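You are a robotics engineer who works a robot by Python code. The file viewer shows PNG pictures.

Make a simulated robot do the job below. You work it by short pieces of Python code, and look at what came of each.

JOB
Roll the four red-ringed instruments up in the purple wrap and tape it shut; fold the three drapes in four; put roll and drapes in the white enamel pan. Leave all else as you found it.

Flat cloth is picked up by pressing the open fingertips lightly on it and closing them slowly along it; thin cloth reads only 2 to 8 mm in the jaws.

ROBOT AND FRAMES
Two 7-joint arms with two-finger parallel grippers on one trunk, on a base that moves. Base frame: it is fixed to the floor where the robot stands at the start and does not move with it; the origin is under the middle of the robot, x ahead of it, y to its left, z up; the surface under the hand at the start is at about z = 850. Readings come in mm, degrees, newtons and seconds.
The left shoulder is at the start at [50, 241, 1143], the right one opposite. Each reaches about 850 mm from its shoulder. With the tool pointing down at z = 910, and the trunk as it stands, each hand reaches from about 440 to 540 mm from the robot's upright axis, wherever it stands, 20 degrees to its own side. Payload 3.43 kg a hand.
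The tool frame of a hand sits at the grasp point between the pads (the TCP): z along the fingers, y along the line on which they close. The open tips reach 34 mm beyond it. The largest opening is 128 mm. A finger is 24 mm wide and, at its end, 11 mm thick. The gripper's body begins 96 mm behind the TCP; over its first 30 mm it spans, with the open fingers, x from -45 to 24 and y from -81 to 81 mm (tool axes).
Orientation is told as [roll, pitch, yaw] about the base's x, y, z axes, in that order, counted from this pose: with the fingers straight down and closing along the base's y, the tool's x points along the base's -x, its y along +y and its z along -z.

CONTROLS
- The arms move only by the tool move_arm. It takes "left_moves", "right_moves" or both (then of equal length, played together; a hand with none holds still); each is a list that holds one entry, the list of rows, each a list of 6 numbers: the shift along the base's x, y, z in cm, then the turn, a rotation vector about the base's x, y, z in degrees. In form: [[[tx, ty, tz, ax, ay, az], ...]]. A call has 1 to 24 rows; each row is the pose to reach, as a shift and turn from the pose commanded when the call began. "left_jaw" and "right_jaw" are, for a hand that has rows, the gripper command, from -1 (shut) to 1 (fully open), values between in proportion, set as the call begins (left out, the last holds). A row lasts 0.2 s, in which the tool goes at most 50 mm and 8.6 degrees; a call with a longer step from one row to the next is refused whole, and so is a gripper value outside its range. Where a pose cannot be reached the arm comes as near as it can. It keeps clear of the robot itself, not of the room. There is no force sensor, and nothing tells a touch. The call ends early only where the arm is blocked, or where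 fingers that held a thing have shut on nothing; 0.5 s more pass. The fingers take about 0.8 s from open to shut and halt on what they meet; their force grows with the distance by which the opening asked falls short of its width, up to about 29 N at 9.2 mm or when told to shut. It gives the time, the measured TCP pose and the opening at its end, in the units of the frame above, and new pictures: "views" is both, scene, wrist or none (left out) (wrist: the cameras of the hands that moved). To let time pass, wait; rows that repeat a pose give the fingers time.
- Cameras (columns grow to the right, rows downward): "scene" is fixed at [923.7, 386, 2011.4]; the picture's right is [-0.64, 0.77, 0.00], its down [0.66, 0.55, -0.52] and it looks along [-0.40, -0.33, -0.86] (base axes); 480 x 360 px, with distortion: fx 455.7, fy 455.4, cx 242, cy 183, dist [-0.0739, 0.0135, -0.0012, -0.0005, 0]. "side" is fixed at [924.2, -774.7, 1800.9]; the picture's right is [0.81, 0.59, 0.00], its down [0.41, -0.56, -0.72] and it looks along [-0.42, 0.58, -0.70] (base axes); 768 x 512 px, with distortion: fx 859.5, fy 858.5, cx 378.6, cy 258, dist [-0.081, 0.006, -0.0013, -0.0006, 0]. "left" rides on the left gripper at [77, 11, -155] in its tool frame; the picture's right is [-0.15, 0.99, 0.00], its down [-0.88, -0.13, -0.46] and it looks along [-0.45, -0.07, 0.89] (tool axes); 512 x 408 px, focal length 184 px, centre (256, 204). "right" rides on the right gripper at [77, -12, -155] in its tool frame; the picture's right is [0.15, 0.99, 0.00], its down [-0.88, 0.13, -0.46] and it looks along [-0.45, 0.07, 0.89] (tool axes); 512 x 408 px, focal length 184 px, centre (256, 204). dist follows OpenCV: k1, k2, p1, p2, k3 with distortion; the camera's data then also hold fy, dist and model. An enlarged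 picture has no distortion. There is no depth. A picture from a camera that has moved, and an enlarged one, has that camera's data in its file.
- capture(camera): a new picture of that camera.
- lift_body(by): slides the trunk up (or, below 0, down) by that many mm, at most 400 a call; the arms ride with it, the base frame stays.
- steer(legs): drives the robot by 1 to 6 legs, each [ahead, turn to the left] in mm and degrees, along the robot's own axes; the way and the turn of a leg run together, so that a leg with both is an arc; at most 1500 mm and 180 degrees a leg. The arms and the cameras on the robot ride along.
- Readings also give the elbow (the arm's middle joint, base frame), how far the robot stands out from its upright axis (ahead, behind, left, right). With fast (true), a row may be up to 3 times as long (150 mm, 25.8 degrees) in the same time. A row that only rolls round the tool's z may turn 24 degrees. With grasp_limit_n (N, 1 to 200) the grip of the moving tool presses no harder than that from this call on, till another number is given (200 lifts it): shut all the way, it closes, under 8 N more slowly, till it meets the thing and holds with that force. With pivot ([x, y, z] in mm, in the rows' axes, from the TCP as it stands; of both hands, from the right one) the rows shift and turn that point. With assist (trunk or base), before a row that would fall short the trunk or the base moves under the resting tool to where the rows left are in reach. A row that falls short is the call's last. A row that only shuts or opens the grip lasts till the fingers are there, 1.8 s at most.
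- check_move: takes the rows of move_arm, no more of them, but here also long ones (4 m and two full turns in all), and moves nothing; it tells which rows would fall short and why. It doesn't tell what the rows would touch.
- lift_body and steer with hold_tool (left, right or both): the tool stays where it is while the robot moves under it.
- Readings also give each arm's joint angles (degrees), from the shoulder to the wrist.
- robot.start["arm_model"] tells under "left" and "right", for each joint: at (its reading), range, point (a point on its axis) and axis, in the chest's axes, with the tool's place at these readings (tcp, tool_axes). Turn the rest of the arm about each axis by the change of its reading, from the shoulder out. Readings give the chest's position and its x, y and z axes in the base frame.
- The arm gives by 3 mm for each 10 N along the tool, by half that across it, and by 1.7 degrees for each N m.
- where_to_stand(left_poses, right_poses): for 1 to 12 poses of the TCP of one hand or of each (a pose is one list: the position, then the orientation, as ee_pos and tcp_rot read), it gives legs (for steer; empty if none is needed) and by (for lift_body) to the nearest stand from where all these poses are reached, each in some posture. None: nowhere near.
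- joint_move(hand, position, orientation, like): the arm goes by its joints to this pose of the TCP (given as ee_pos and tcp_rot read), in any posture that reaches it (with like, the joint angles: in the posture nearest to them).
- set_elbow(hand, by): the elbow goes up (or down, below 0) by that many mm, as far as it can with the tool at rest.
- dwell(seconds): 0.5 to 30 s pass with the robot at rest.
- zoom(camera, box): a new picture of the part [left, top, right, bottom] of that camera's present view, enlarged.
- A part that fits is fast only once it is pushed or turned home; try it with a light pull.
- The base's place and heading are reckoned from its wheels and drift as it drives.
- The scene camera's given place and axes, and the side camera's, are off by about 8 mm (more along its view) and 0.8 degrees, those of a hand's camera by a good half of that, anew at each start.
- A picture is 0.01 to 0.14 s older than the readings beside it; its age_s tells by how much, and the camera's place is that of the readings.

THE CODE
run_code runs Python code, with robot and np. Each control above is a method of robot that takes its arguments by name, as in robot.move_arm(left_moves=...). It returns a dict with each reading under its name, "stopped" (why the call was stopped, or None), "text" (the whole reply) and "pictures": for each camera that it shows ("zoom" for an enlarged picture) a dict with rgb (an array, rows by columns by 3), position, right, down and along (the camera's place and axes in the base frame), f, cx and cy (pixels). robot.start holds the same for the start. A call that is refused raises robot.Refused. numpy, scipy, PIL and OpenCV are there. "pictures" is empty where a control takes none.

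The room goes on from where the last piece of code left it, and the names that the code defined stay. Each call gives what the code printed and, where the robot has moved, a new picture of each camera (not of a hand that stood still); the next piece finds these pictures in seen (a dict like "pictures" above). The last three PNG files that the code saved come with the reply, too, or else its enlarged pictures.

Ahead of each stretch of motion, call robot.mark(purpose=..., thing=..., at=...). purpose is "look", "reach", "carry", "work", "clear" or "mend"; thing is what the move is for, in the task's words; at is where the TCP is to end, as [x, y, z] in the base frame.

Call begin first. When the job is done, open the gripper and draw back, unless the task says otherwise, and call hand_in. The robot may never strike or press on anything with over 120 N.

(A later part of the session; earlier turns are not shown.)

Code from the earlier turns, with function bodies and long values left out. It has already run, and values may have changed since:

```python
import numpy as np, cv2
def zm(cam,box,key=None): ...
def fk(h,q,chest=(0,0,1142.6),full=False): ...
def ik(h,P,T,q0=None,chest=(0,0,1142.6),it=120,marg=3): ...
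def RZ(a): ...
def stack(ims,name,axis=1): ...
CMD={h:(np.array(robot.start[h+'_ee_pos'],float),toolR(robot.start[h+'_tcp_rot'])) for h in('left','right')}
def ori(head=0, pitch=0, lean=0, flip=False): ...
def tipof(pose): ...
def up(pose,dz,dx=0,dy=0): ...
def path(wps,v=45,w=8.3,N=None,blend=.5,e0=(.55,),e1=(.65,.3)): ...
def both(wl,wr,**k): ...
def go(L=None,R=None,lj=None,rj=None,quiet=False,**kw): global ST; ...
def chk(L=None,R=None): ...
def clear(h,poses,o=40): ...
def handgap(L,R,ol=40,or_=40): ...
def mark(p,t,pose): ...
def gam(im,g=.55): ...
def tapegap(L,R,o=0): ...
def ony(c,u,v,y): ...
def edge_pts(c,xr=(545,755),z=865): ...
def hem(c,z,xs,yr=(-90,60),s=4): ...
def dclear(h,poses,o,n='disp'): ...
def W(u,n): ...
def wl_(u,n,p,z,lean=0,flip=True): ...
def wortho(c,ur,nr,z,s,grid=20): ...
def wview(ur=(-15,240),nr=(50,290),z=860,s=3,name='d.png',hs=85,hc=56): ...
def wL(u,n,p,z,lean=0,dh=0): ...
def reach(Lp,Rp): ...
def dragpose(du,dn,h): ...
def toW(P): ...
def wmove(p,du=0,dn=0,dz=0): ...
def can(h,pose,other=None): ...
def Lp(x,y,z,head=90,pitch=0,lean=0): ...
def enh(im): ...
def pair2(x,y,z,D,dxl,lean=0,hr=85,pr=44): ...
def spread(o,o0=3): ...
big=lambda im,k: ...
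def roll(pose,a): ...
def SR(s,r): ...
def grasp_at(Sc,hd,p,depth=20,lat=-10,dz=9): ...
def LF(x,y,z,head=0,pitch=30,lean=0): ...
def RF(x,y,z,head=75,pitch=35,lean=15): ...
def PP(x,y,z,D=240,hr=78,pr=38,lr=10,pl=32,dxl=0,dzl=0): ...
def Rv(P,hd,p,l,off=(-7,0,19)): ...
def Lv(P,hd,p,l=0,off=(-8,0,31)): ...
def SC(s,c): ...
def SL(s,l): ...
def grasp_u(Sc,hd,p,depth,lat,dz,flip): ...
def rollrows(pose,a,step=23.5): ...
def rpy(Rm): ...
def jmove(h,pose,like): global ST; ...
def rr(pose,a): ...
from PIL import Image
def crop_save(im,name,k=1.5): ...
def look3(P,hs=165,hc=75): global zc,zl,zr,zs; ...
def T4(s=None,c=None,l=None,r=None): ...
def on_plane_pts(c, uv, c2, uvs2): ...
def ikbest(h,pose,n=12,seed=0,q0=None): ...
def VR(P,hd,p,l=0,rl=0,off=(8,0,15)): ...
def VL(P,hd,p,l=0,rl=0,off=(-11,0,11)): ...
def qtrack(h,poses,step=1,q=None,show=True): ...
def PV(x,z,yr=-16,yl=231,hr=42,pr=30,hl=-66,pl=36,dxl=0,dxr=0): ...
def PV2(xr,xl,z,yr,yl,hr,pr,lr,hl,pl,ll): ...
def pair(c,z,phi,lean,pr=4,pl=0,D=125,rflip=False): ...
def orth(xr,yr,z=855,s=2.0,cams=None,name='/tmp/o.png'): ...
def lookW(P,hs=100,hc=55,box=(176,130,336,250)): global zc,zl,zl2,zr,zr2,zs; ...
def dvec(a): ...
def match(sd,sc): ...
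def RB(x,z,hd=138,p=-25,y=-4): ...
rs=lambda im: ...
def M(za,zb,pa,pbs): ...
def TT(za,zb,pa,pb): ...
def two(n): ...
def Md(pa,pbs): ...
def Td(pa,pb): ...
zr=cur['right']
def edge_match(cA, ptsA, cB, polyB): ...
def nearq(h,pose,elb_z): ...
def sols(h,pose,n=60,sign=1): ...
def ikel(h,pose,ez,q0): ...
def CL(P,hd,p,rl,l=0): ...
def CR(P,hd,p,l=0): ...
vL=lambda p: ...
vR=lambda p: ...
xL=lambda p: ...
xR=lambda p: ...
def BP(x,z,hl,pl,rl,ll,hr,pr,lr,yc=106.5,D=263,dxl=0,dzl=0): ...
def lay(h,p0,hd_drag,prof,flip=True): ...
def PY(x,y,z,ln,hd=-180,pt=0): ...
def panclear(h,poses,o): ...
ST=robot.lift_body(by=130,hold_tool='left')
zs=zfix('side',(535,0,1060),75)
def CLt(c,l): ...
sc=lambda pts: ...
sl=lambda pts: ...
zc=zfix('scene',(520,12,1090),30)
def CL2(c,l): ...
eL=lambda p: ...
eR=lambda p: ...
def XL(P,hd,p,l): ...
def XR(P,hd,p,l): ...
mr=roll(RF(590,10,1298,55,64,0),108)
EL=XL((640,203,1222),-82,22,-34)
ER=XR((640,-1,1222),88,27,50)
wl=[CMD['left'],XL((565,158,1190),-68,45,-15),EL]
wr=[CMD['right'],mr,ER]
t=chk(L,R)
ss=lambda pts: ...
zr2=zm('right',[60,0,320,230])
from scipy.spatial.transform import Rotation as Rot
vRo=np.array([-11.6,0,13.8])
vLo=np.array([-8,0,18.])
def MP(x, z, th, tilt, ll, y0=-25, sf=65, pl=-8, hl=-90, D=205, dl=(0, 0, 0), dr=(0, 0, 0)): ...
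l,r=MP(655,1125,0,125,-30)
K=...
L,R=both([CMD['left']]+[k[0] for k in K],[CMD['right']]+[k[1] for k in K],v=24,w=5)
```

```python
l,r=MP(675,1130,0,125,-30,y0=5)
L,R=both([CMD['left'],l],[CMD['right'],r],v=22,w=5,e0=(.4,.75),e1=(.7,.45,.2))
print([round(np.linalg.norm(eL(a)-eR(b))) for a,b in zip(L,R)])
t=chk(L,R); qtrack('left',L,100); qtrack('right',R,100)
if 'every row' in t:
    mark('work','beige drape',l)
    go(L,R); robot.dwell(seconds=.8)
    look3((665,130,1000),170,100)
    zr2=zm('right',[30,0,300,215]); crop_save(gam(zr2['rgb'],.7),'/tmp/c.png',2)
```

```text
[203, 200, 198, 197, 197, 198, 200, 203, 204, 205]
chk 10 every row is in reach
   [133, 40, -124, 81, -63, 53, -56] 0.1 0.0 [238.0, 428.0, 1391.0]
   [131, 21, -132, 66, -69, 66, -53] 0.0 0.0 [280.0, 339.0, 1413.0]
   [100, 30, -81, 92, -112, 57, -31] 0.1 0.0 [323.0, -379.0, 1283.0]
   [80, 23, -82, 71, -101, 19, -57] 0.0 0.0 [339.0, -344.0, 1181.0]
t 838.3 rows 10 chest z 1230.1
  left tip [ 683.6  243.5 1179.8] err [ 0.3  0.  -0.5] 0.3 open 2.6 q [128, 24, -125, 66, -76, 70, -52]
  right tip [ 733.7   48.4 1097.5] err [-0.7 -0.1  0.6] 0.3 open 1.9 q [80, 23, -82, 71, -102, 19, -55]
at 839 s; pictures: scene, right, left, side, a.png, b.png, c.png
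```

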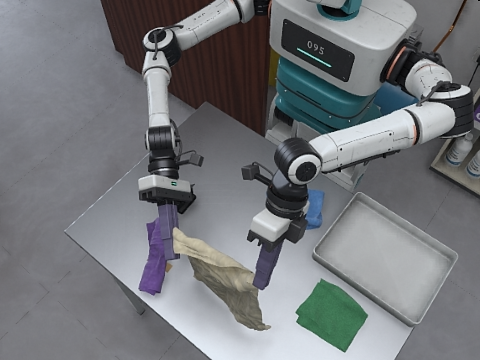

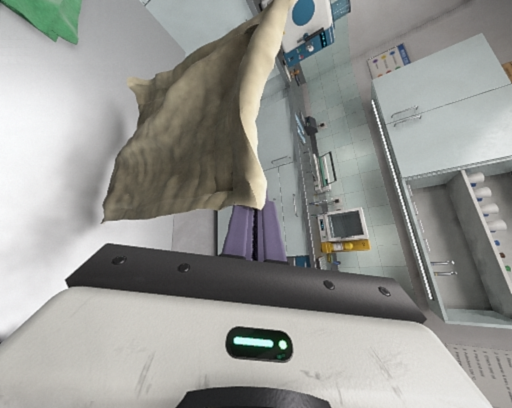

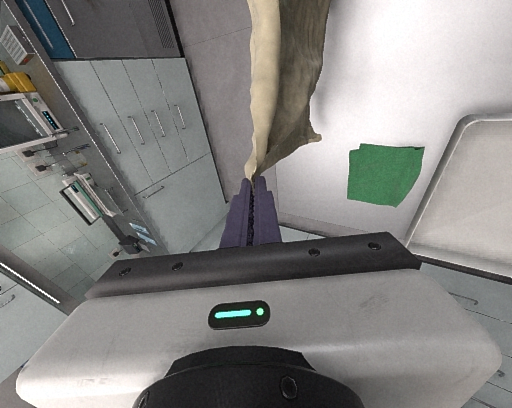

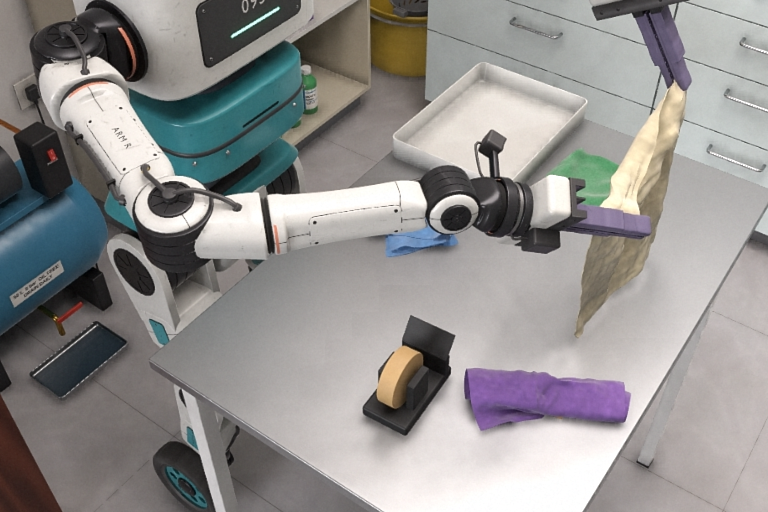

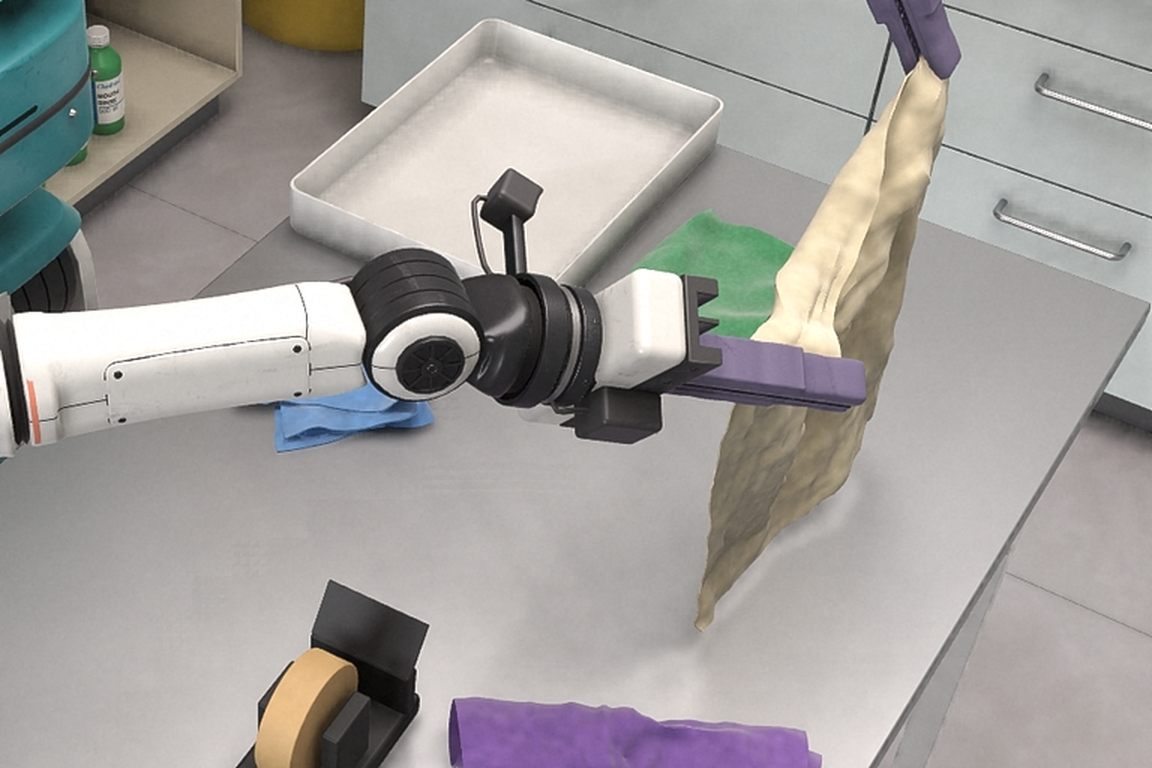

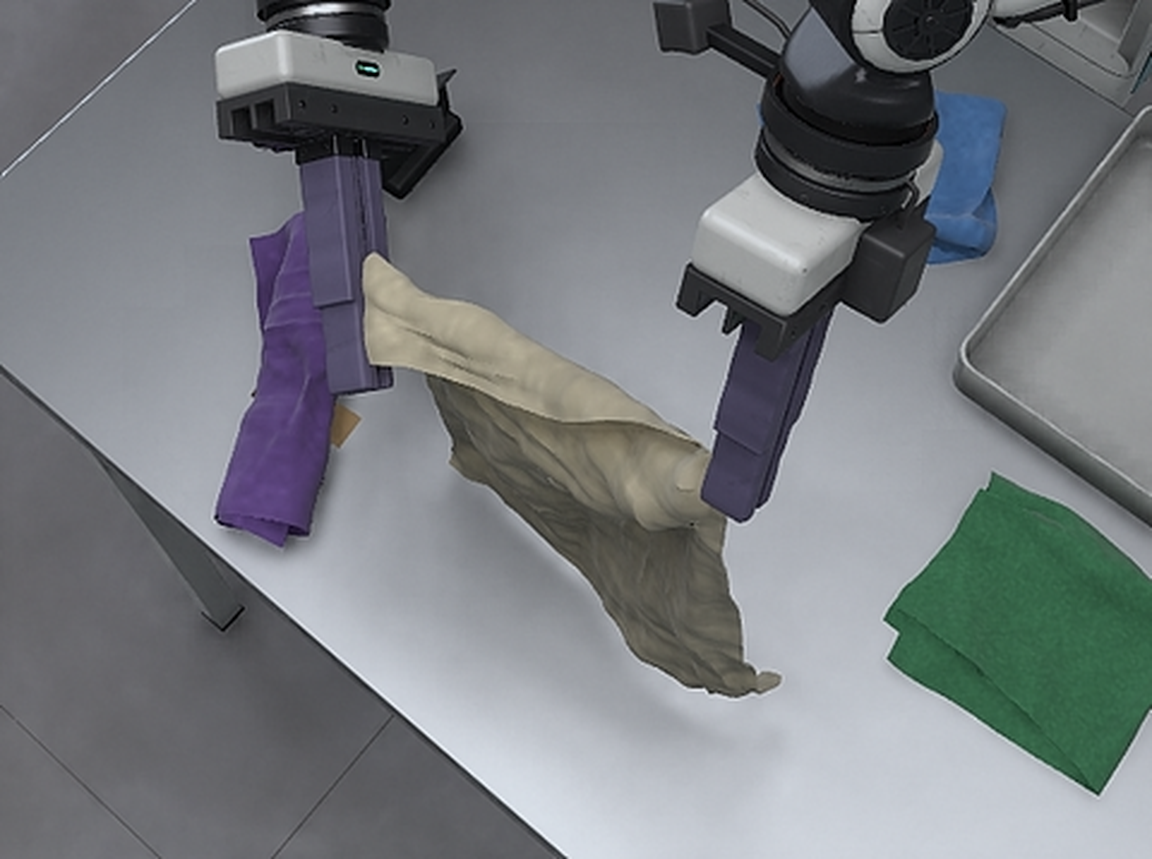

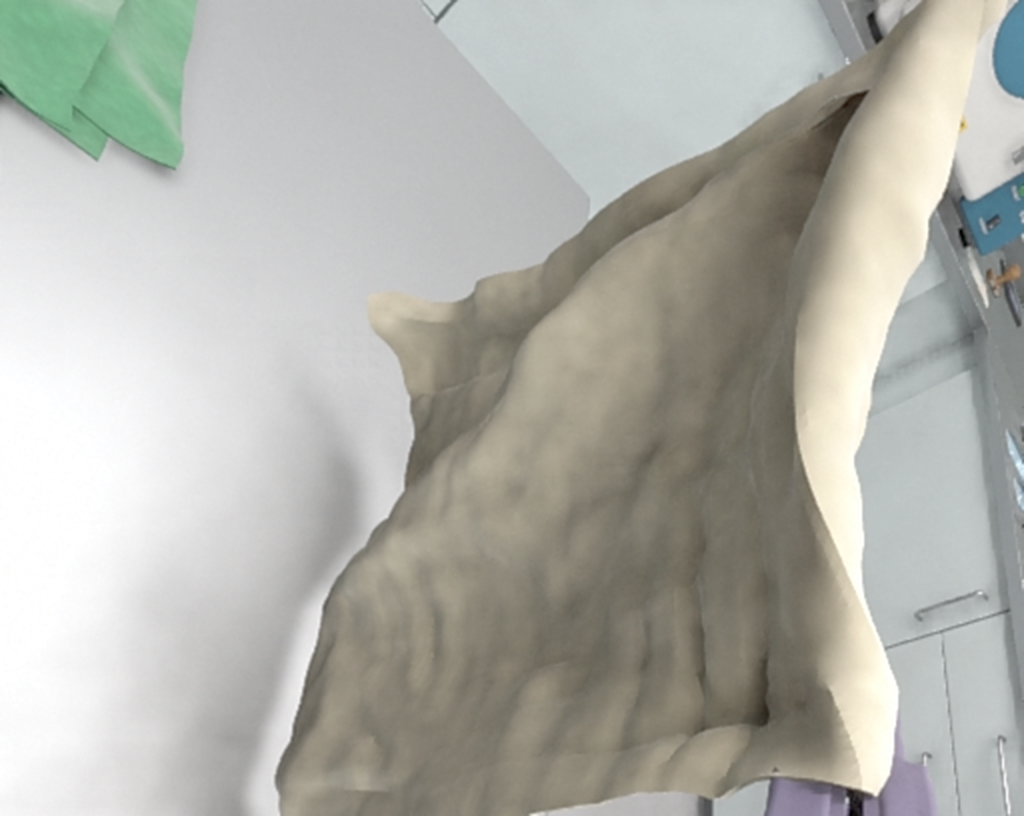

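```python
print('D',T4(s=(700,632),c=(449,463),r=(103,222))); print('C',T4(c=(781,679),l=(642,277),r=(128,80)))
edge_match(zs,ss([(725,590),(755,558),(785,528),(815,510),(842,485)]),zc,sc([(449,463),(490,488),(540,535),(585,580),(630,645),(690,685),(740,697),(781,679)]))
def RFin(V,beta,gam_,yaw=0):
    b,g=np.radians(beta),np.radians(gam_); es=np.array([-np.cos(b),0,np.sin(b)]); nn=np.array([np.sin(b),0,np.cos(b)])
    et=np.cos(g)*np.array([0,1.,0])-np.sin(g)*nn; c,s=np.cos(np.radians(65)),np.sin(np.radians(65))
    f=c*et-s*es; u=s*et+c*es; Rm=RZ(yaw)@np.column_stack([u,np.cross(f,u),f]); return (np.array(V,float)-Rm@vRo,Rm)
def MQ(V,beta,gm,Lv,ll,pl=-8,D=205,yaw=0):
    r=RFin(V,beta,gm,yaw); Rl=ori(-90,pl,ll,True); l=(np.array([Lv[0],V[1]+250,Lv[1]])-Rl@vLo,Rl)
    g=eL(l)-eR(r); return up(l,0,0,np.sqrt(D*D-g[0]**2-g[2]**2)-g[1]),r
K=[MP(630,1100,-8,125,-30,5),MP(550,1030,-12,125,-25,5),MP(472,950,-3,125,-15,5)]
K2=[MQ((545,22,925),30,5,(520,985),-8,yaw=10),MQ((590,10,905),25,22,(585,935),-3,yaw=3),MQ((622,6,893),20,33,(620,890),0)]
for k in K+K2: print(tipof(k[0]).round(),tipof(k[1]).round(),k[1][1][:,2].round(2),can('left',k[0],k[1]),can('right',k[1],k[0]))
L,R=both([CMD['left']]+[k[0] for k in K+K2],[CMD['right']]+[k[1] for k in K+K2],v=24,w=5)
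qtrack('left',L,5); qtrack('right',R,3); clear('left',L,15); clear('right',R,15); handgap(L,R,3,3)
```

```text
D (array([685.3,  38.4, 868.3]), array([3.4, 1.7, 4.5]))
C (array([671.7, 276.8, 904.8]), array([1.3, 0.3, 1.5]))
[483. 393.] [([685.1, 64.3, 881.7], 0.0), ([632.8, 248.3, 680.5], 0.2)] min 0.0
[503. 372.] [([685.3, 113.7, 869.0], 0.0), ([649.0, 249.7, 726.5], 0.2)] min 0.0
[523. 352.] [([689.8, 151.3, 868.6], 0.0), ([664.8, 250.5, 768.9], 0.1)] min 0.0
[543. 340.] [([698.4, 182.0, 865.8], 0.1), ([686.9, 230.9, 818.0], 0.1)] min 0.1
[561. 323.] [] min 1.5
[ 629.  243. 1150.] [ 688.   50. 1067.] [ 0.63  0.71 -0.31] ok ok
[ 544.  243. 1078.] [608.  51. 997.] [ 0.62  0.72 -0.31] ok ok
[473. 243. 999.] [531.  49. 917.] [ 0.64  0.7  -0.31] ok ok
[522. 256. 968.] [552.  43. 917.] [ 0.68  0.55 -0.49] ok ok
[586. 250. 918.] [598.  28. 893.] [ 0.73  0.43 -0.53] ok ok
[620. 247. 873.] [631.  22. 879.] [ 0.77  0.35 -0.53] ok ok
   [129, 25, -126, 70, -77, 69, -49] 0.0 0.0 [280.0, 358.0, 1402.0]
   [135, 35, -131, 98, -83, 66, -33] 0.0 0.0 [245.0, 405.0, 1407.0]
   [134, 39, -135, 113, -85, 64, -24] 0.0 0.0 [239.0, 424.0, 1394.0]
   [119, 33, -134, 93, -76, 65, -40] 0.0 0.0 [291.0, 396.0, 1349.0]
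   [100, 18, -130, 55, -68, 70, -59] 0.0 0.0 [347.0, 324.0, 1266.0]
   [95, 15, -129, 46, -66, 71, -64] 0.0 0.0 [354.0, 304.0, 1243.0]
   [79, 24, -83, 74, -104, 18, -53] 0.0 0.0 [336.0, -351.0, 1178.0]
   [70, 30, -79, 87, -127, 20, -36] 0.0 0.0 [313.0, -379.0, 1138.0]
   [57, 33, -72, 97, -144, 23, -29] 0.0 0.0 [281.0, -392.0, 1086.0]
   [43, 33, -66, 104, -159, 25, -26] 0.0 0.0 [238.0, -396.0, 1036.0]
   [27, 28, -54, 108, -161, 34, -44] 0.1 0.0 [189.0, -373.0, 984.0]
   [14, 8, -32, 107, -161, 53, -83] 0.4 0.4 [143.0, -272.0, 934.0]
   [39, 25, -61, 99, -161, 47, -61] 11.4 3.5 [240.0, -357.0, 1012.0]
   [81, 25, -113, 92, -161, 42, -24] 51.7 6.9 [333.0, -356.0, 1175.0]
   [91, 21, -128, 90, -161, 38, -10] 73.8 8.3 [346.0, -336.0, 1224.0]
left clear {'fing-table': (21.1, 22)}
right clear {'fing-table': (10.0, 22), 'body-table': (27.3, 22), 'body-disp': (15.4, 22)}
handgap (np.float64(104.7), 22, 'cam', 'body')
at 839 s; pictures: scene, side
```

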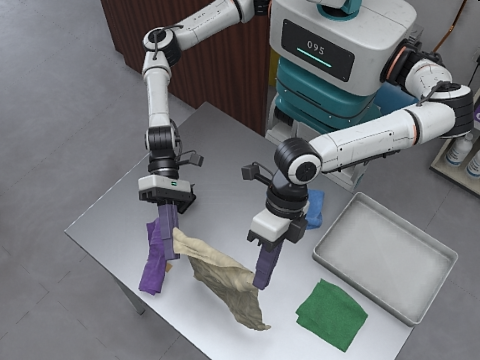

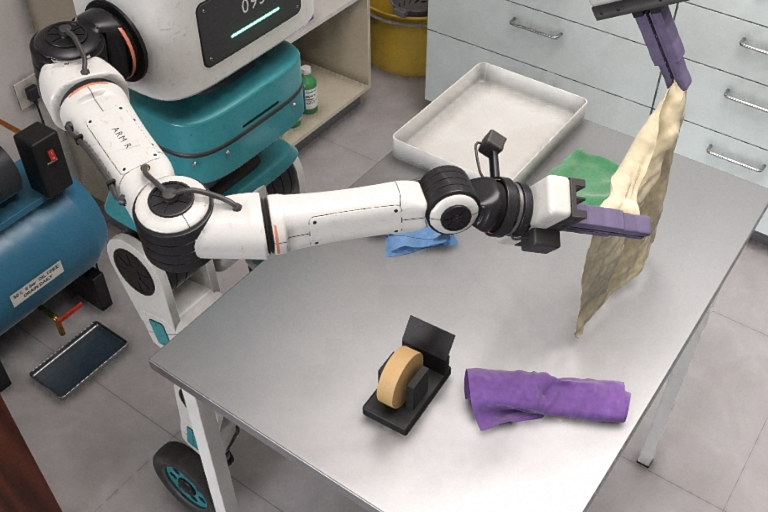

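```python
dR=np.array([0,0,18.])
K=[MP(640,1098,-8,125,-30,8,dr=dR),MP(560,1028,-12,125,-25,8,dr=dR),MP(478,945,-3,128,-15,8,dr=dR)]
K2=[MQ((550,25,930),30,5,(525,980),-8,yaw=12),MQ((595,15,905),25,22,(590,932),-3,yaw=6),MQ((628,12,893),20,33,(626,890),0,yaw=3)]
L,R=both([CMD['left']]+[k[0] for k in K+K2],[CMD['right']]+[k[1] for k in K+K2],v=24,w=5)
chk(L,R)
for k in K+K2:
    for e0 in ([80,23,-82,71,-102,19,-55],[90,30,-100,90,40,-30,140],[90,30,-100,90,20,-30,-170],[20,10,-35,105,-150,53,-83]):
        q,e,a=ik('right',k[1][0],k[1][1],np.array(e0,float)); print(np.round(q).astype(int).tolist(),round(e,1),round(a,1),fk('right',q,full=True)[2][3].round(),end=' | ')
    print()
```

```text
chk 22 every row is in reach
[78, 27, -83, 80, -113, 19, -45] 0.1 0.0 [ 330. -364. 1172.] | [86, 27, -95, 80, 64, -12, 147] 0.0 0.0 [ 334. -365. 1207.] | [96, 25, -110, 80, 31, -5, -169] 0.0 0.0 [ 338. -356. 1251.] | [46, 3, -23, 80, -132, 54, -81] 0.0 0.0 [ 286. -247. 1027.] | 
[61, 33, -75, 97, -145, 23, -26] 0.0 0.0 [ 288. -393. 1100.] | [66, 34, -82, 97, 30, -20, 164] 0.0 0.0 [ 296. -397. 1120.] | [77, 34, -97, 97, 10, -17, -167] 0.0 0.0 [ 311. -398. 1166.] | [28, 7, -25, 97, -137, 51, -79] 0.0 0.0 [ 213. -270.  966.] | 
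[35, 33, -63, 107, -161, 28, -27] 0.0 0.0 [ 212. -395. 1013.] | [43, 36, -73, 107, 10, -26, 169] 0.0 0.0 [ 233. -406. 1040.] | [59, 37, -93, 107, -9, -26, -159] 0.0 0.0 [ 272. -413. 1096.] | [10, 10, -28, 107, -143, 44, -77] 0.0 0.0 [ 123. -287.  930.] | 
[35, 26, -58, 107, -161, 46, -52] 0.1 0.1 [ 224. -361. 1001.] | [63, 33, -91, 107, 10, -39, 165] 0.0 0.0 [ 291. -392. 1104.] | [81, 29, -113, 107, 1, -38, -169] 0.0 0.0 [ 325. -377. 1177.] | [18, 10, -35, 107, -159, 54, -81] 0.0 0.0 [ 161. -285.  942.] | 
[35, 20, -54, 96, -161, 47, -73] 2.0 1.9 [ 232. -331.  994.] | [67, 27, -97, 97, 10, -41, 155] 0.1 0.0 [ 312. -365. 1117.] | [89, 19, -126, 97, 2, -38, -169] 0.0 0.0 [ 348. -327. 1214.] | [35, 20, -54, 96, -161, 47, -73] 2.0 1.9 [ 232. -331.  994.] | 
[46, 22, -66, 88, -161, 46, -70] 30.7 5.1 [ 268. -342. 1032.] | [69, 22, -101, 88, 8, -41, 150] 0.2 0.0 [ 324. -340. 1121.] | [93, 10, -135, 88, 3, -39, -169] 0.0 0.0 [ 358. -281. 1230.] | [46, 22, -66, 88, -161, 46, -70] 30.7 5.1 [ 268. -342. 1032.] |
at 839 s; pictures: scene, side
```

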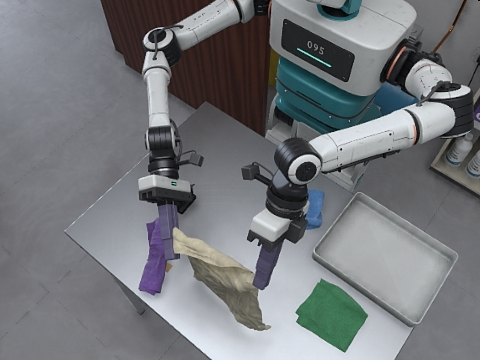

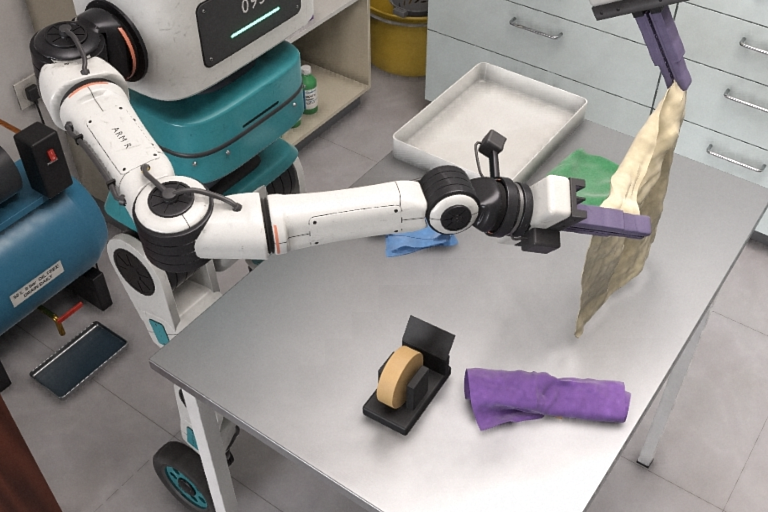

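```python
dR=np.array([0,0,14.])
K=[MP(635,1097,-4,125,-30,10,dr=dR),MP(572,1070,-10,125,-28,10,dr=dR),MP(518,1043,-15,126,-24,10,dr=dR),MP(485,995,-10,127,-18,10,dr=dR),MP(476,950,-3,128,-14,10,dr=dR)]
L,R=both([CMD['left']]+[k[0] for k in K],[CMD['right']]+[k[1] for k in K],v=22,w=5,e0=(.4,.75),e1=(.7,.45,.2))
print([round(np.linalg.norm(eL(a)-eR(b))) for a,b in zip(L,R)]); clear('left',L,3); clear('right',R,3)
t=chk(L,R)
if 'every row' in t:
    mark('work','beige drape',L[-1])
    go(L,R); print(ST['right_elbow'])
    look3((560,140,880),170,95)
    orth((440,700),(-40,320),z=853,s=2.0)
```

```text
[205, 204, 204, 204, 204, 204, 204, 204, 205, 206, 206, 206, 206, 205, 205, 205]
left clear {}
right clear {}
chk 16 every row is in reach
t 843.1 rows 16 chest z 1229.6
  left tip [477.1 254.5 998.5] err [ 0.3 -0.2 -0. ] 0.2 open 2.6 q [123, 46, -125, 114, -90, 73, -25]
  right tip [532.2  55.1 928.6] err [-0.4  0.2  0.6] 0.3 open 1.9 q [30, 31, -58, 108, -157, 30, -35]
[199.0, -384.0, 998.0]
at 843 s; pictures: scene, right, left, side, b.png, c.png, o.png
```

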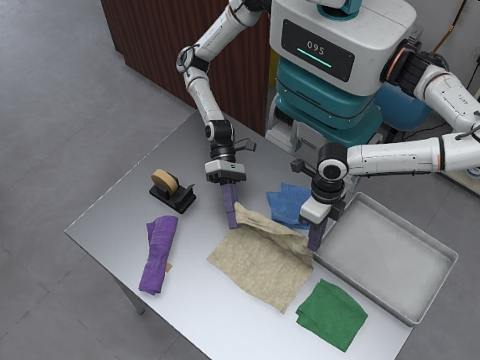

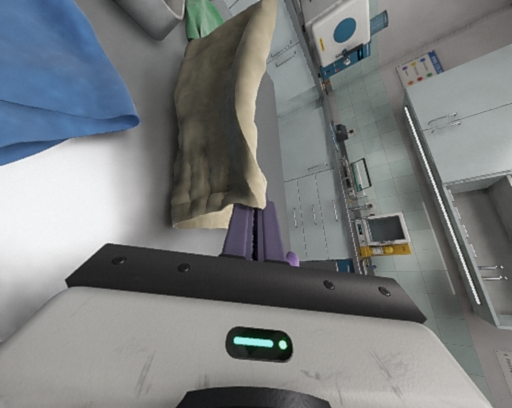

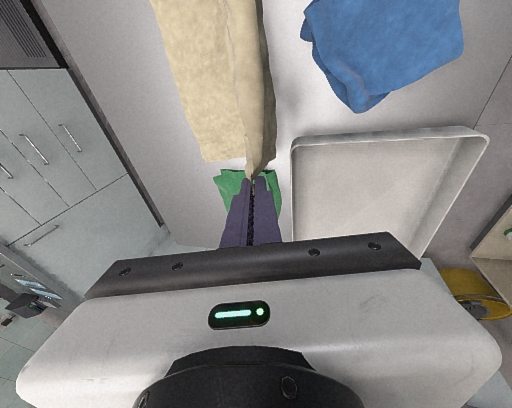

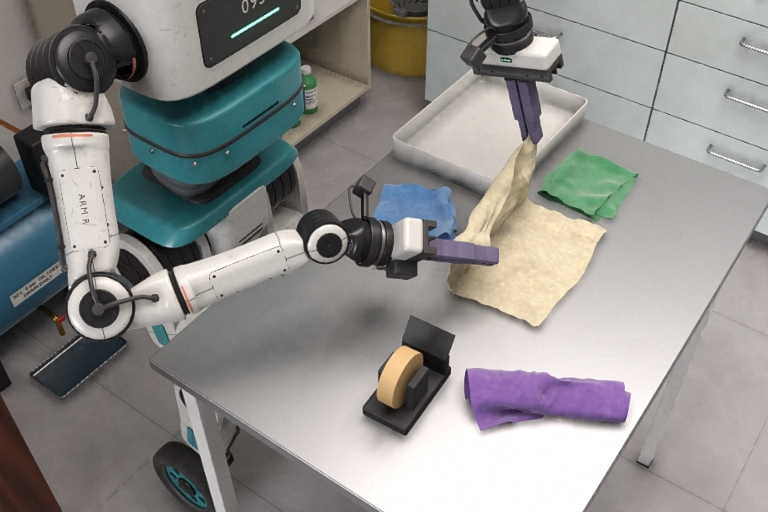

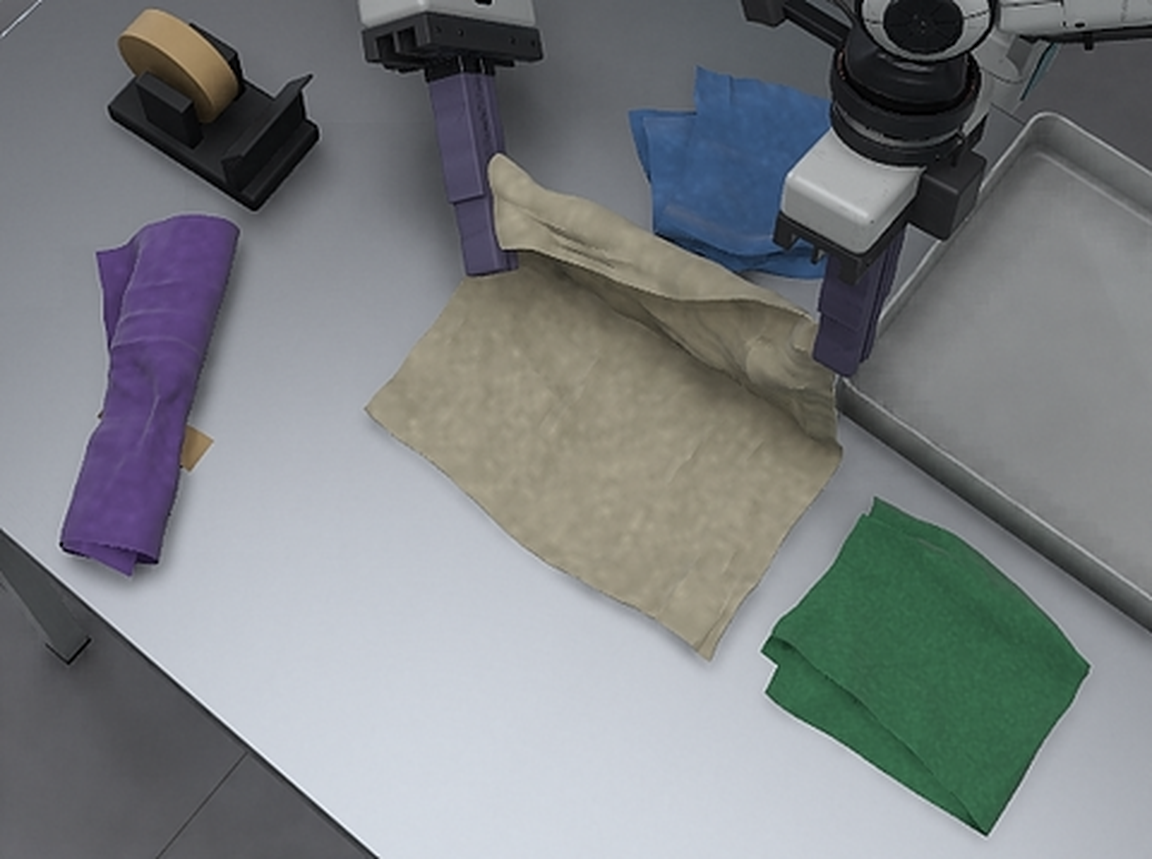

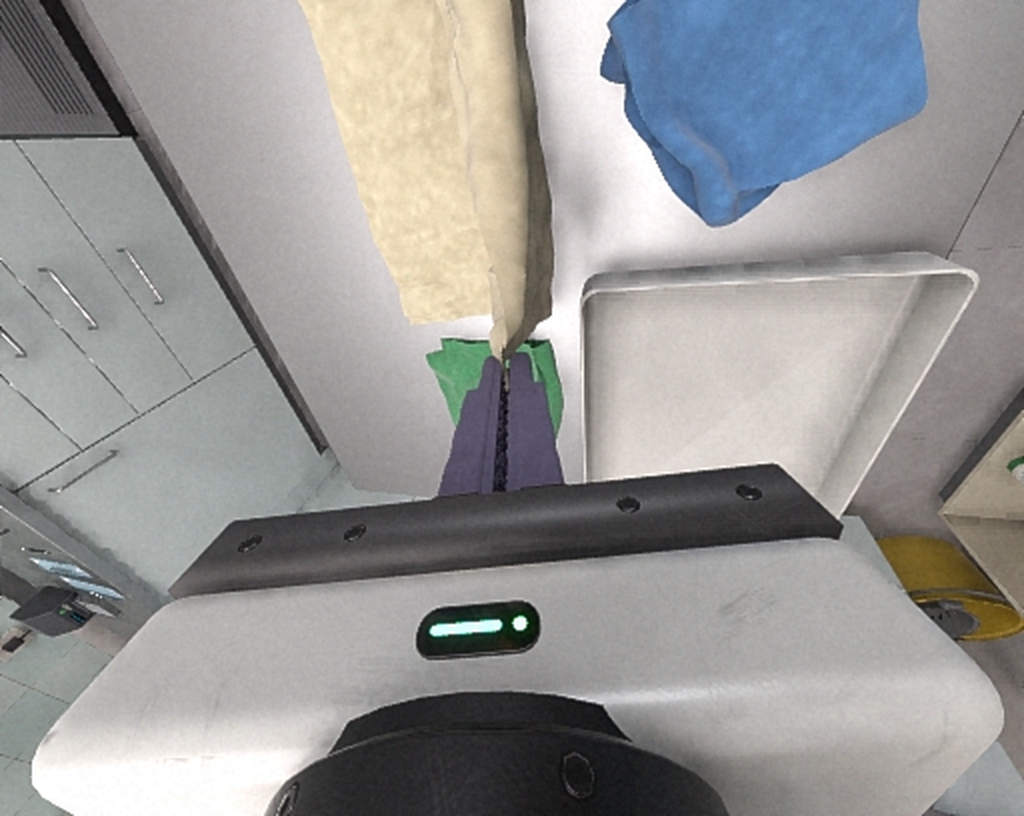

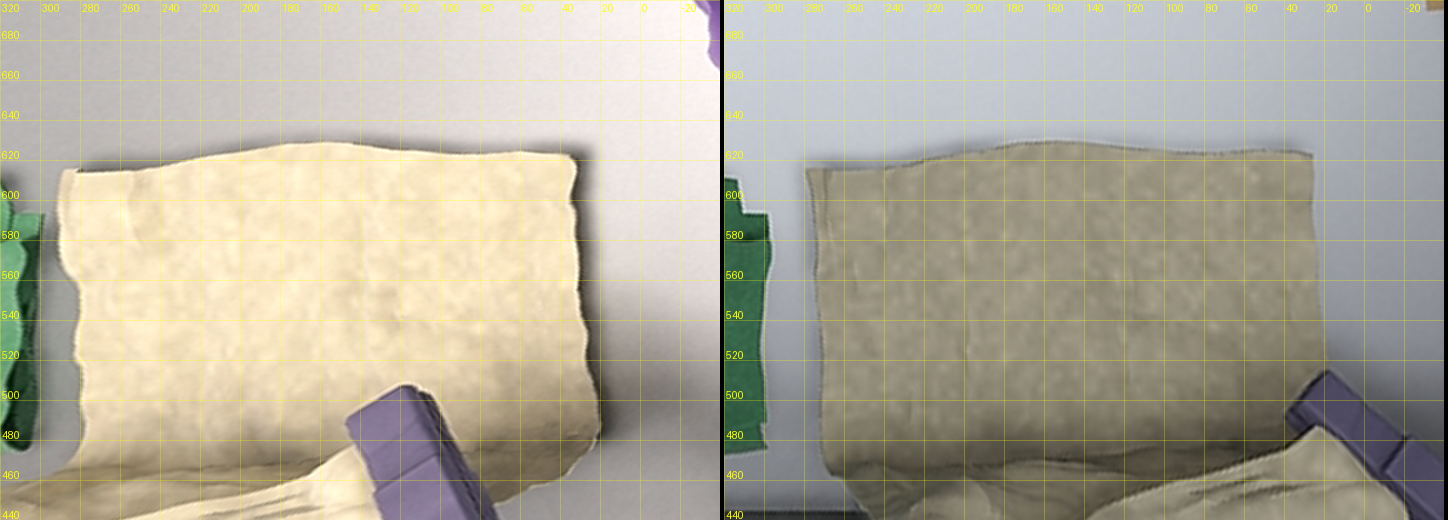

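```python
K2=[MQ((548,38,932),30,5,(520,982),-8,yaw=14),MQ((590,32,908),25,22,(578,935),-3,yaw=9),MQ((617,30,890),20,33,(606,890),0,yaw=6,D=206)]
L,R=both([CMD['left']]+[k[0] for k in K2],[CMD['right']]+[k[1] for k in K2],v=18,w=5.5,e0=(.55,),e1=(.7,.45,.2))
print([round(np.linalg.norm(eL(a)-eR(b))) for a,b in zip(L,R)]); clear('left',L,15); clear('right',R,15); print(tipof(L[-1]),tipof(R[-1]))
t=chk(L,R)
if 'every row' in t:
    mark('work','beige drape',L[-1])
    go(L,R); print(ST['right_elbow'])
    look3((560,150,870),160,90)
    zl2=zm('left',[156,110,356,270]); zr2=zm('right',[156,90,356,250])
    stack([gam(zl2['rgb'],.8),gam(zr2['rgb'],.8)],'/tmp/c.png'); crop_save(np.array(Image.open('/tmp/c.png')),'/tmp/c.png',1.7)
```

```text
[204, 204, 204, 203, 201, 200, 201, 202, 203, 204, 205, 206, 206]
left clear {'fing-table': (21.1, 12), 'fing-green': (14.9, 12)}
right clear {'fing-table': (7.0, 12), 'body-table': (24.3, 12), 'body-disp': (21.3, 12), 'cam-blue': (29.8, 12)}
[606.         271.25707778 873.04232609] [624.32843607  46.83497791 875.6655121 ]
chk 13 right hand would fall short: row 10, 11, 12, 13 (row 10: joint 5 at its end (1 is at the shoulder); short by 9.0 mm and 3.0 degrees; another posture of the arm reaches the last pose; with assist the robot looks for a place from which the rows are in reach)
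at 843 s; pictures: scene, side
```

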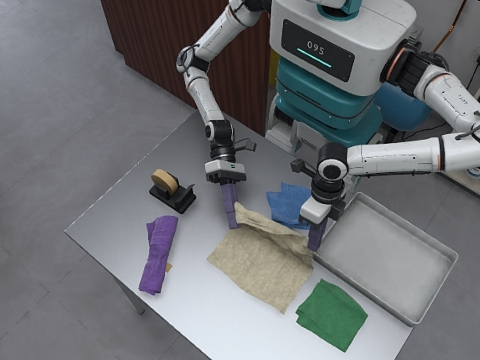

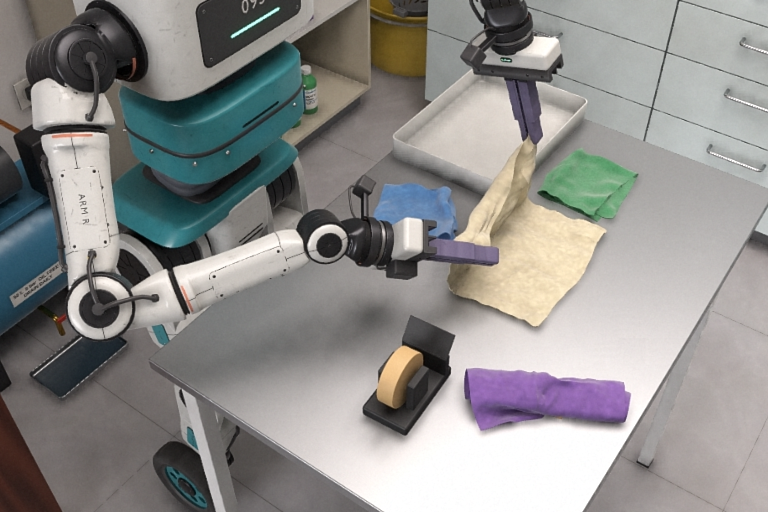

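```python
import io, contextlib
def quiet(f,*a,**k):
    b=io.StringIO()
    with contextlib.redirect_stdout(b): r=f(*a,**k)
    return r,b.getvalue()
for be,gm,yw,zv in ((20,33,14,890),(26,33,10,891),(26,33,16,891),(22,45,14,890),(30,40,12,892),(24,20,10,888)):
    K2=[MQ((548,38,932),30,5,(520,982),-8,yaw=16),MQ((590,32,908),27,gm*.66,(578,935),-3,yaw=max(yw,13)),MQ((617,30,zv),be,gm,(606,890),0,yaw=yw,D=206)]
    L,R=both([CMD['left']]+[k[0] for k in K2],[CMD['right']]+[k[1] for k in K2],v=18,w=5.5,e0=(.55,),e1=(.7,.45,.2))
    t,_=quiet(chk,L,R); print(be,gm,yw,t[:120]); clear('right',R,15)
```

```text
20 33 14 every row is in reach
right clear {'fing-table': (7.0, 12), 'body-table': (24.3, 12), 'body-disp': (3.4, 12), 'wrist-disp': (23.1, 12)}
26 33 10 every row is in reach
right clear {'fing-table': (8.5, 12), 'body-disp': (12.0, 11)}
26 33 16 every row is in reach
right clear {'fing-table': (8.5, 12), 'body-disp': (0.6, 12)}
22 45 14 every row is in reach
right clear {'fing-table': (4.8, 14), 'body-disp': (3.8, 14)}
30 40 12 every row is in reach
right clear {'fing-table': (8.6, 12), 'body-disp': (8.5, 9)}
24 20 10 every row is in reach
right clear {'fing-table': (9.1, 12), 'body-table': (21.6, 12), 'body-disp': (18.8, 12), 'wrist-disp': (22.1, 12)}
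at 843 s; pictures: scene, side
```

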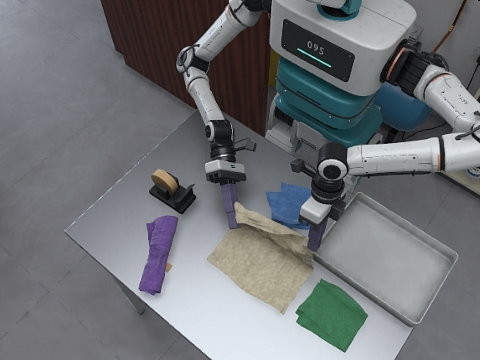

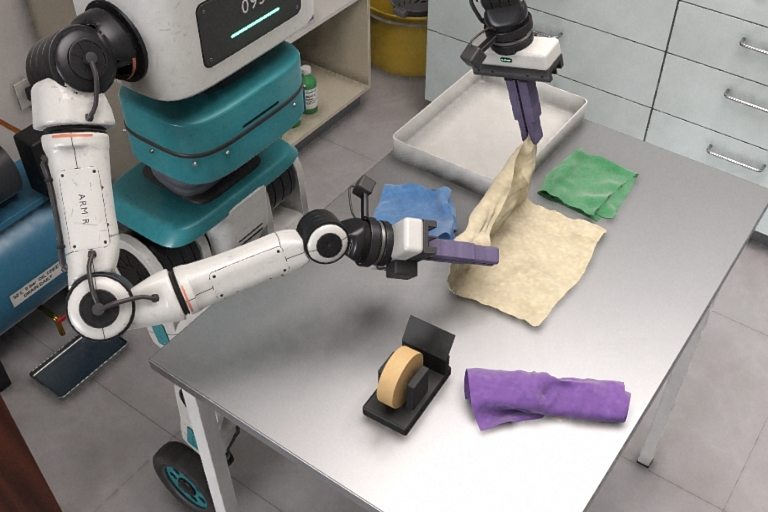

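```python
res=[]
for be,gm,yw,zv in ((24,20,7,887),(28,20,5,888),(28,26,6,889),(30,15,3,887),(26,12,5,885)):
    K2=[MQ((548,38,932),30,5,(520,982),-8,yaw=15),MQ((590,33,908),29,gm*.66,(578,935),-3,yaw=yw+3),MQ((615,31,zv),be,gm,(606,890),0,yaw=yw,D=206)]
    L,R=both([CMD['left']]+[k[0] for k in K2],[CMD['right']]+[k[1] for k in K2],v=18,w=5.5,e0=(.55,),e1=(.7,.45,.2))
    r=R[-1]; w1=up(r,8,24,-16); w2=up(r,40,44,-22)
    Rw=path([r,w1,w2],v=18)
    t,_=quiet(chk,L,R); t2,_=quiet(chk,L+[L[-1]]*len(Rw),R+Rw); print(be,gm,yw,t[:60],'|',t2[:110]); clear('right',R,15); clear('right',Rw,15)
```

```text
24 20 7 right hand would fall short: row 12, 13 (row 12: joint 5 at  | right hand would fall short: row 12, 13 (row 12: joint 5 at its end (1 is at the shoulder); short by 4.0 mm an
right clear {'fing-table': (8.1, 12), 'body-table': (20.6, 12), 'body-disp': (29.7, 12), 'wrist-disp': (29.6, 12)}
right clear {'fing-table': (10.3, 0), 'body-table': (22.8, 0), 'body-disp': (3.5, 5), 'wrist-disp': (19.9, 1)}
28 20 5 every row is in reach | every row is in reach
right clear {'fing-table': (9.4, 12)}
right clear {'fing-table': (11.6, 0), 'body-disp': (9.2, 4)}
28 26 6 every row is in reach | every row is in reach
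right clear {'fing-table': (8.5, 12), 'body-disp': (26.5, 12)}
right clear {'fing-table': (10.7, 0), 'body-disp': (6.0, 3)}
30 15 3 right hand would fall short: row 9, 10, 11, 12, 13 (row 9: j | right hand would fall short: row 9, 10, 11, 12, 13, 14 (row 9: joint 5 at its end (1 is at the shoulder); shor
right clear {'fing-table': (10.2, 12)}
right clear {'fing-table': (12.3, 0), 'body-disp': (17.5, 5)}
26 12 5 right hand would fall short: row 10, 11, 12, 13 (row 10: joi | right hand would fall short: row 10, 11, 12, 13, 14, 15 (row 10: joint 5 at its end (1 is at the shoulder); sh
right clear {'fing-table': (8.8, 12), 'body-table': (18.2, 12), 'wrist-disp': (29.7, 12)}
right clear {'fing-table': (11.0, 0), 'body-table': (20.4, 0), 'body-disp': (15.1, 5), 'wrist-disp': (18.2, 1)}
at 843 s; pictures: scene, side
```

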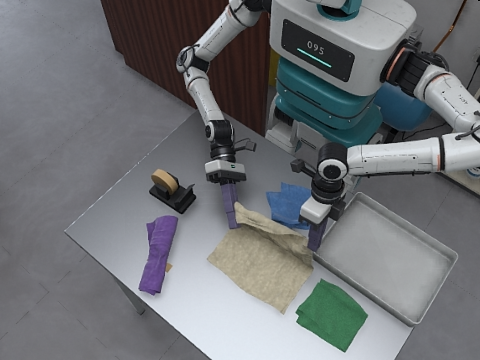

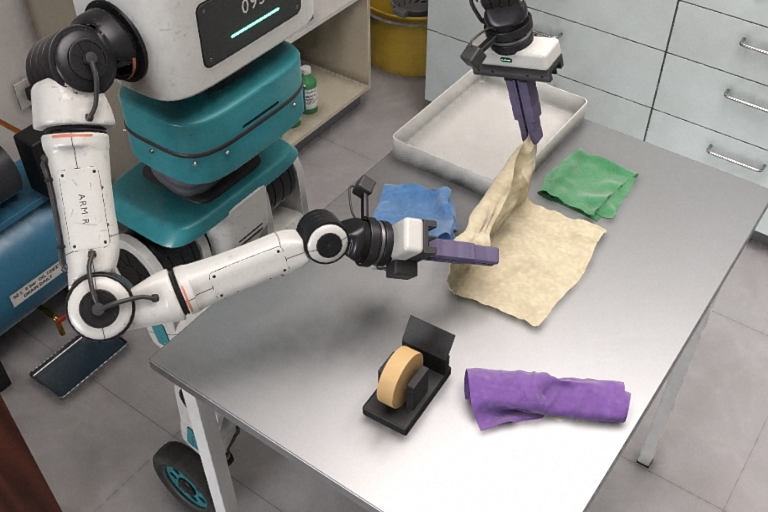

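```python
be,gm,yw,zv=28,20,5.5,887
K2=[MQ((548,38,932),30,5,(520,982),-8,yaw=15),MQ((590,33,908),29,gm*.66,(578,935),-3,yaw=yw+3),MQ((614,31,zv),be,gm,(605,889),0,yaw=yw,D=206)]
L,R=both([CMD['left']]+[k[0] for k in K2],[CMD['right']]+[k[1] for k in K2],v=18,w=5.5,e0=(.55,),e1=(.7,.45,.2))
t=chk(L,R); clear('right',R,15)
if 'every row' in t:
    mark('work','beige drape',L[-1])
    go(L,R); print(ST['right_elbow'])
    look3((560,150,870),160,90)
    zl2=zm('left',[156,110,356,270]); zr2=zm('right',[156,90,356,250])
    stack([gam(zl2['rgb'],.8),gam(zr2['rgb'],.8)],'/tmp/c.png'); crop_save(np.array(Image.open('/tmp/c.png')),'/tmp/c.png',1.7)
```

```text
chk 13 every row is in reach
right clear {'fing-table': (8.4, 12)}
t 846.4 rows 13 chest z 1230.1
  left tip [604.8 274.7 871.9] err [-0.4 -0.5 -0.1] 0.4 open 2.6 q [94, 23, -121, 54, -76, 72, -61]
  right tip [620.8  49.9 875.4] err [-0.3  0.4  0.4] 0.5 open 1.9 q [45, 19, -67, 88, -164, 43, -56]
[267.0, -326.0, 1025.0]
at 846 s; pictures: scene, right, left, side, a.png, b.png, c.png
```

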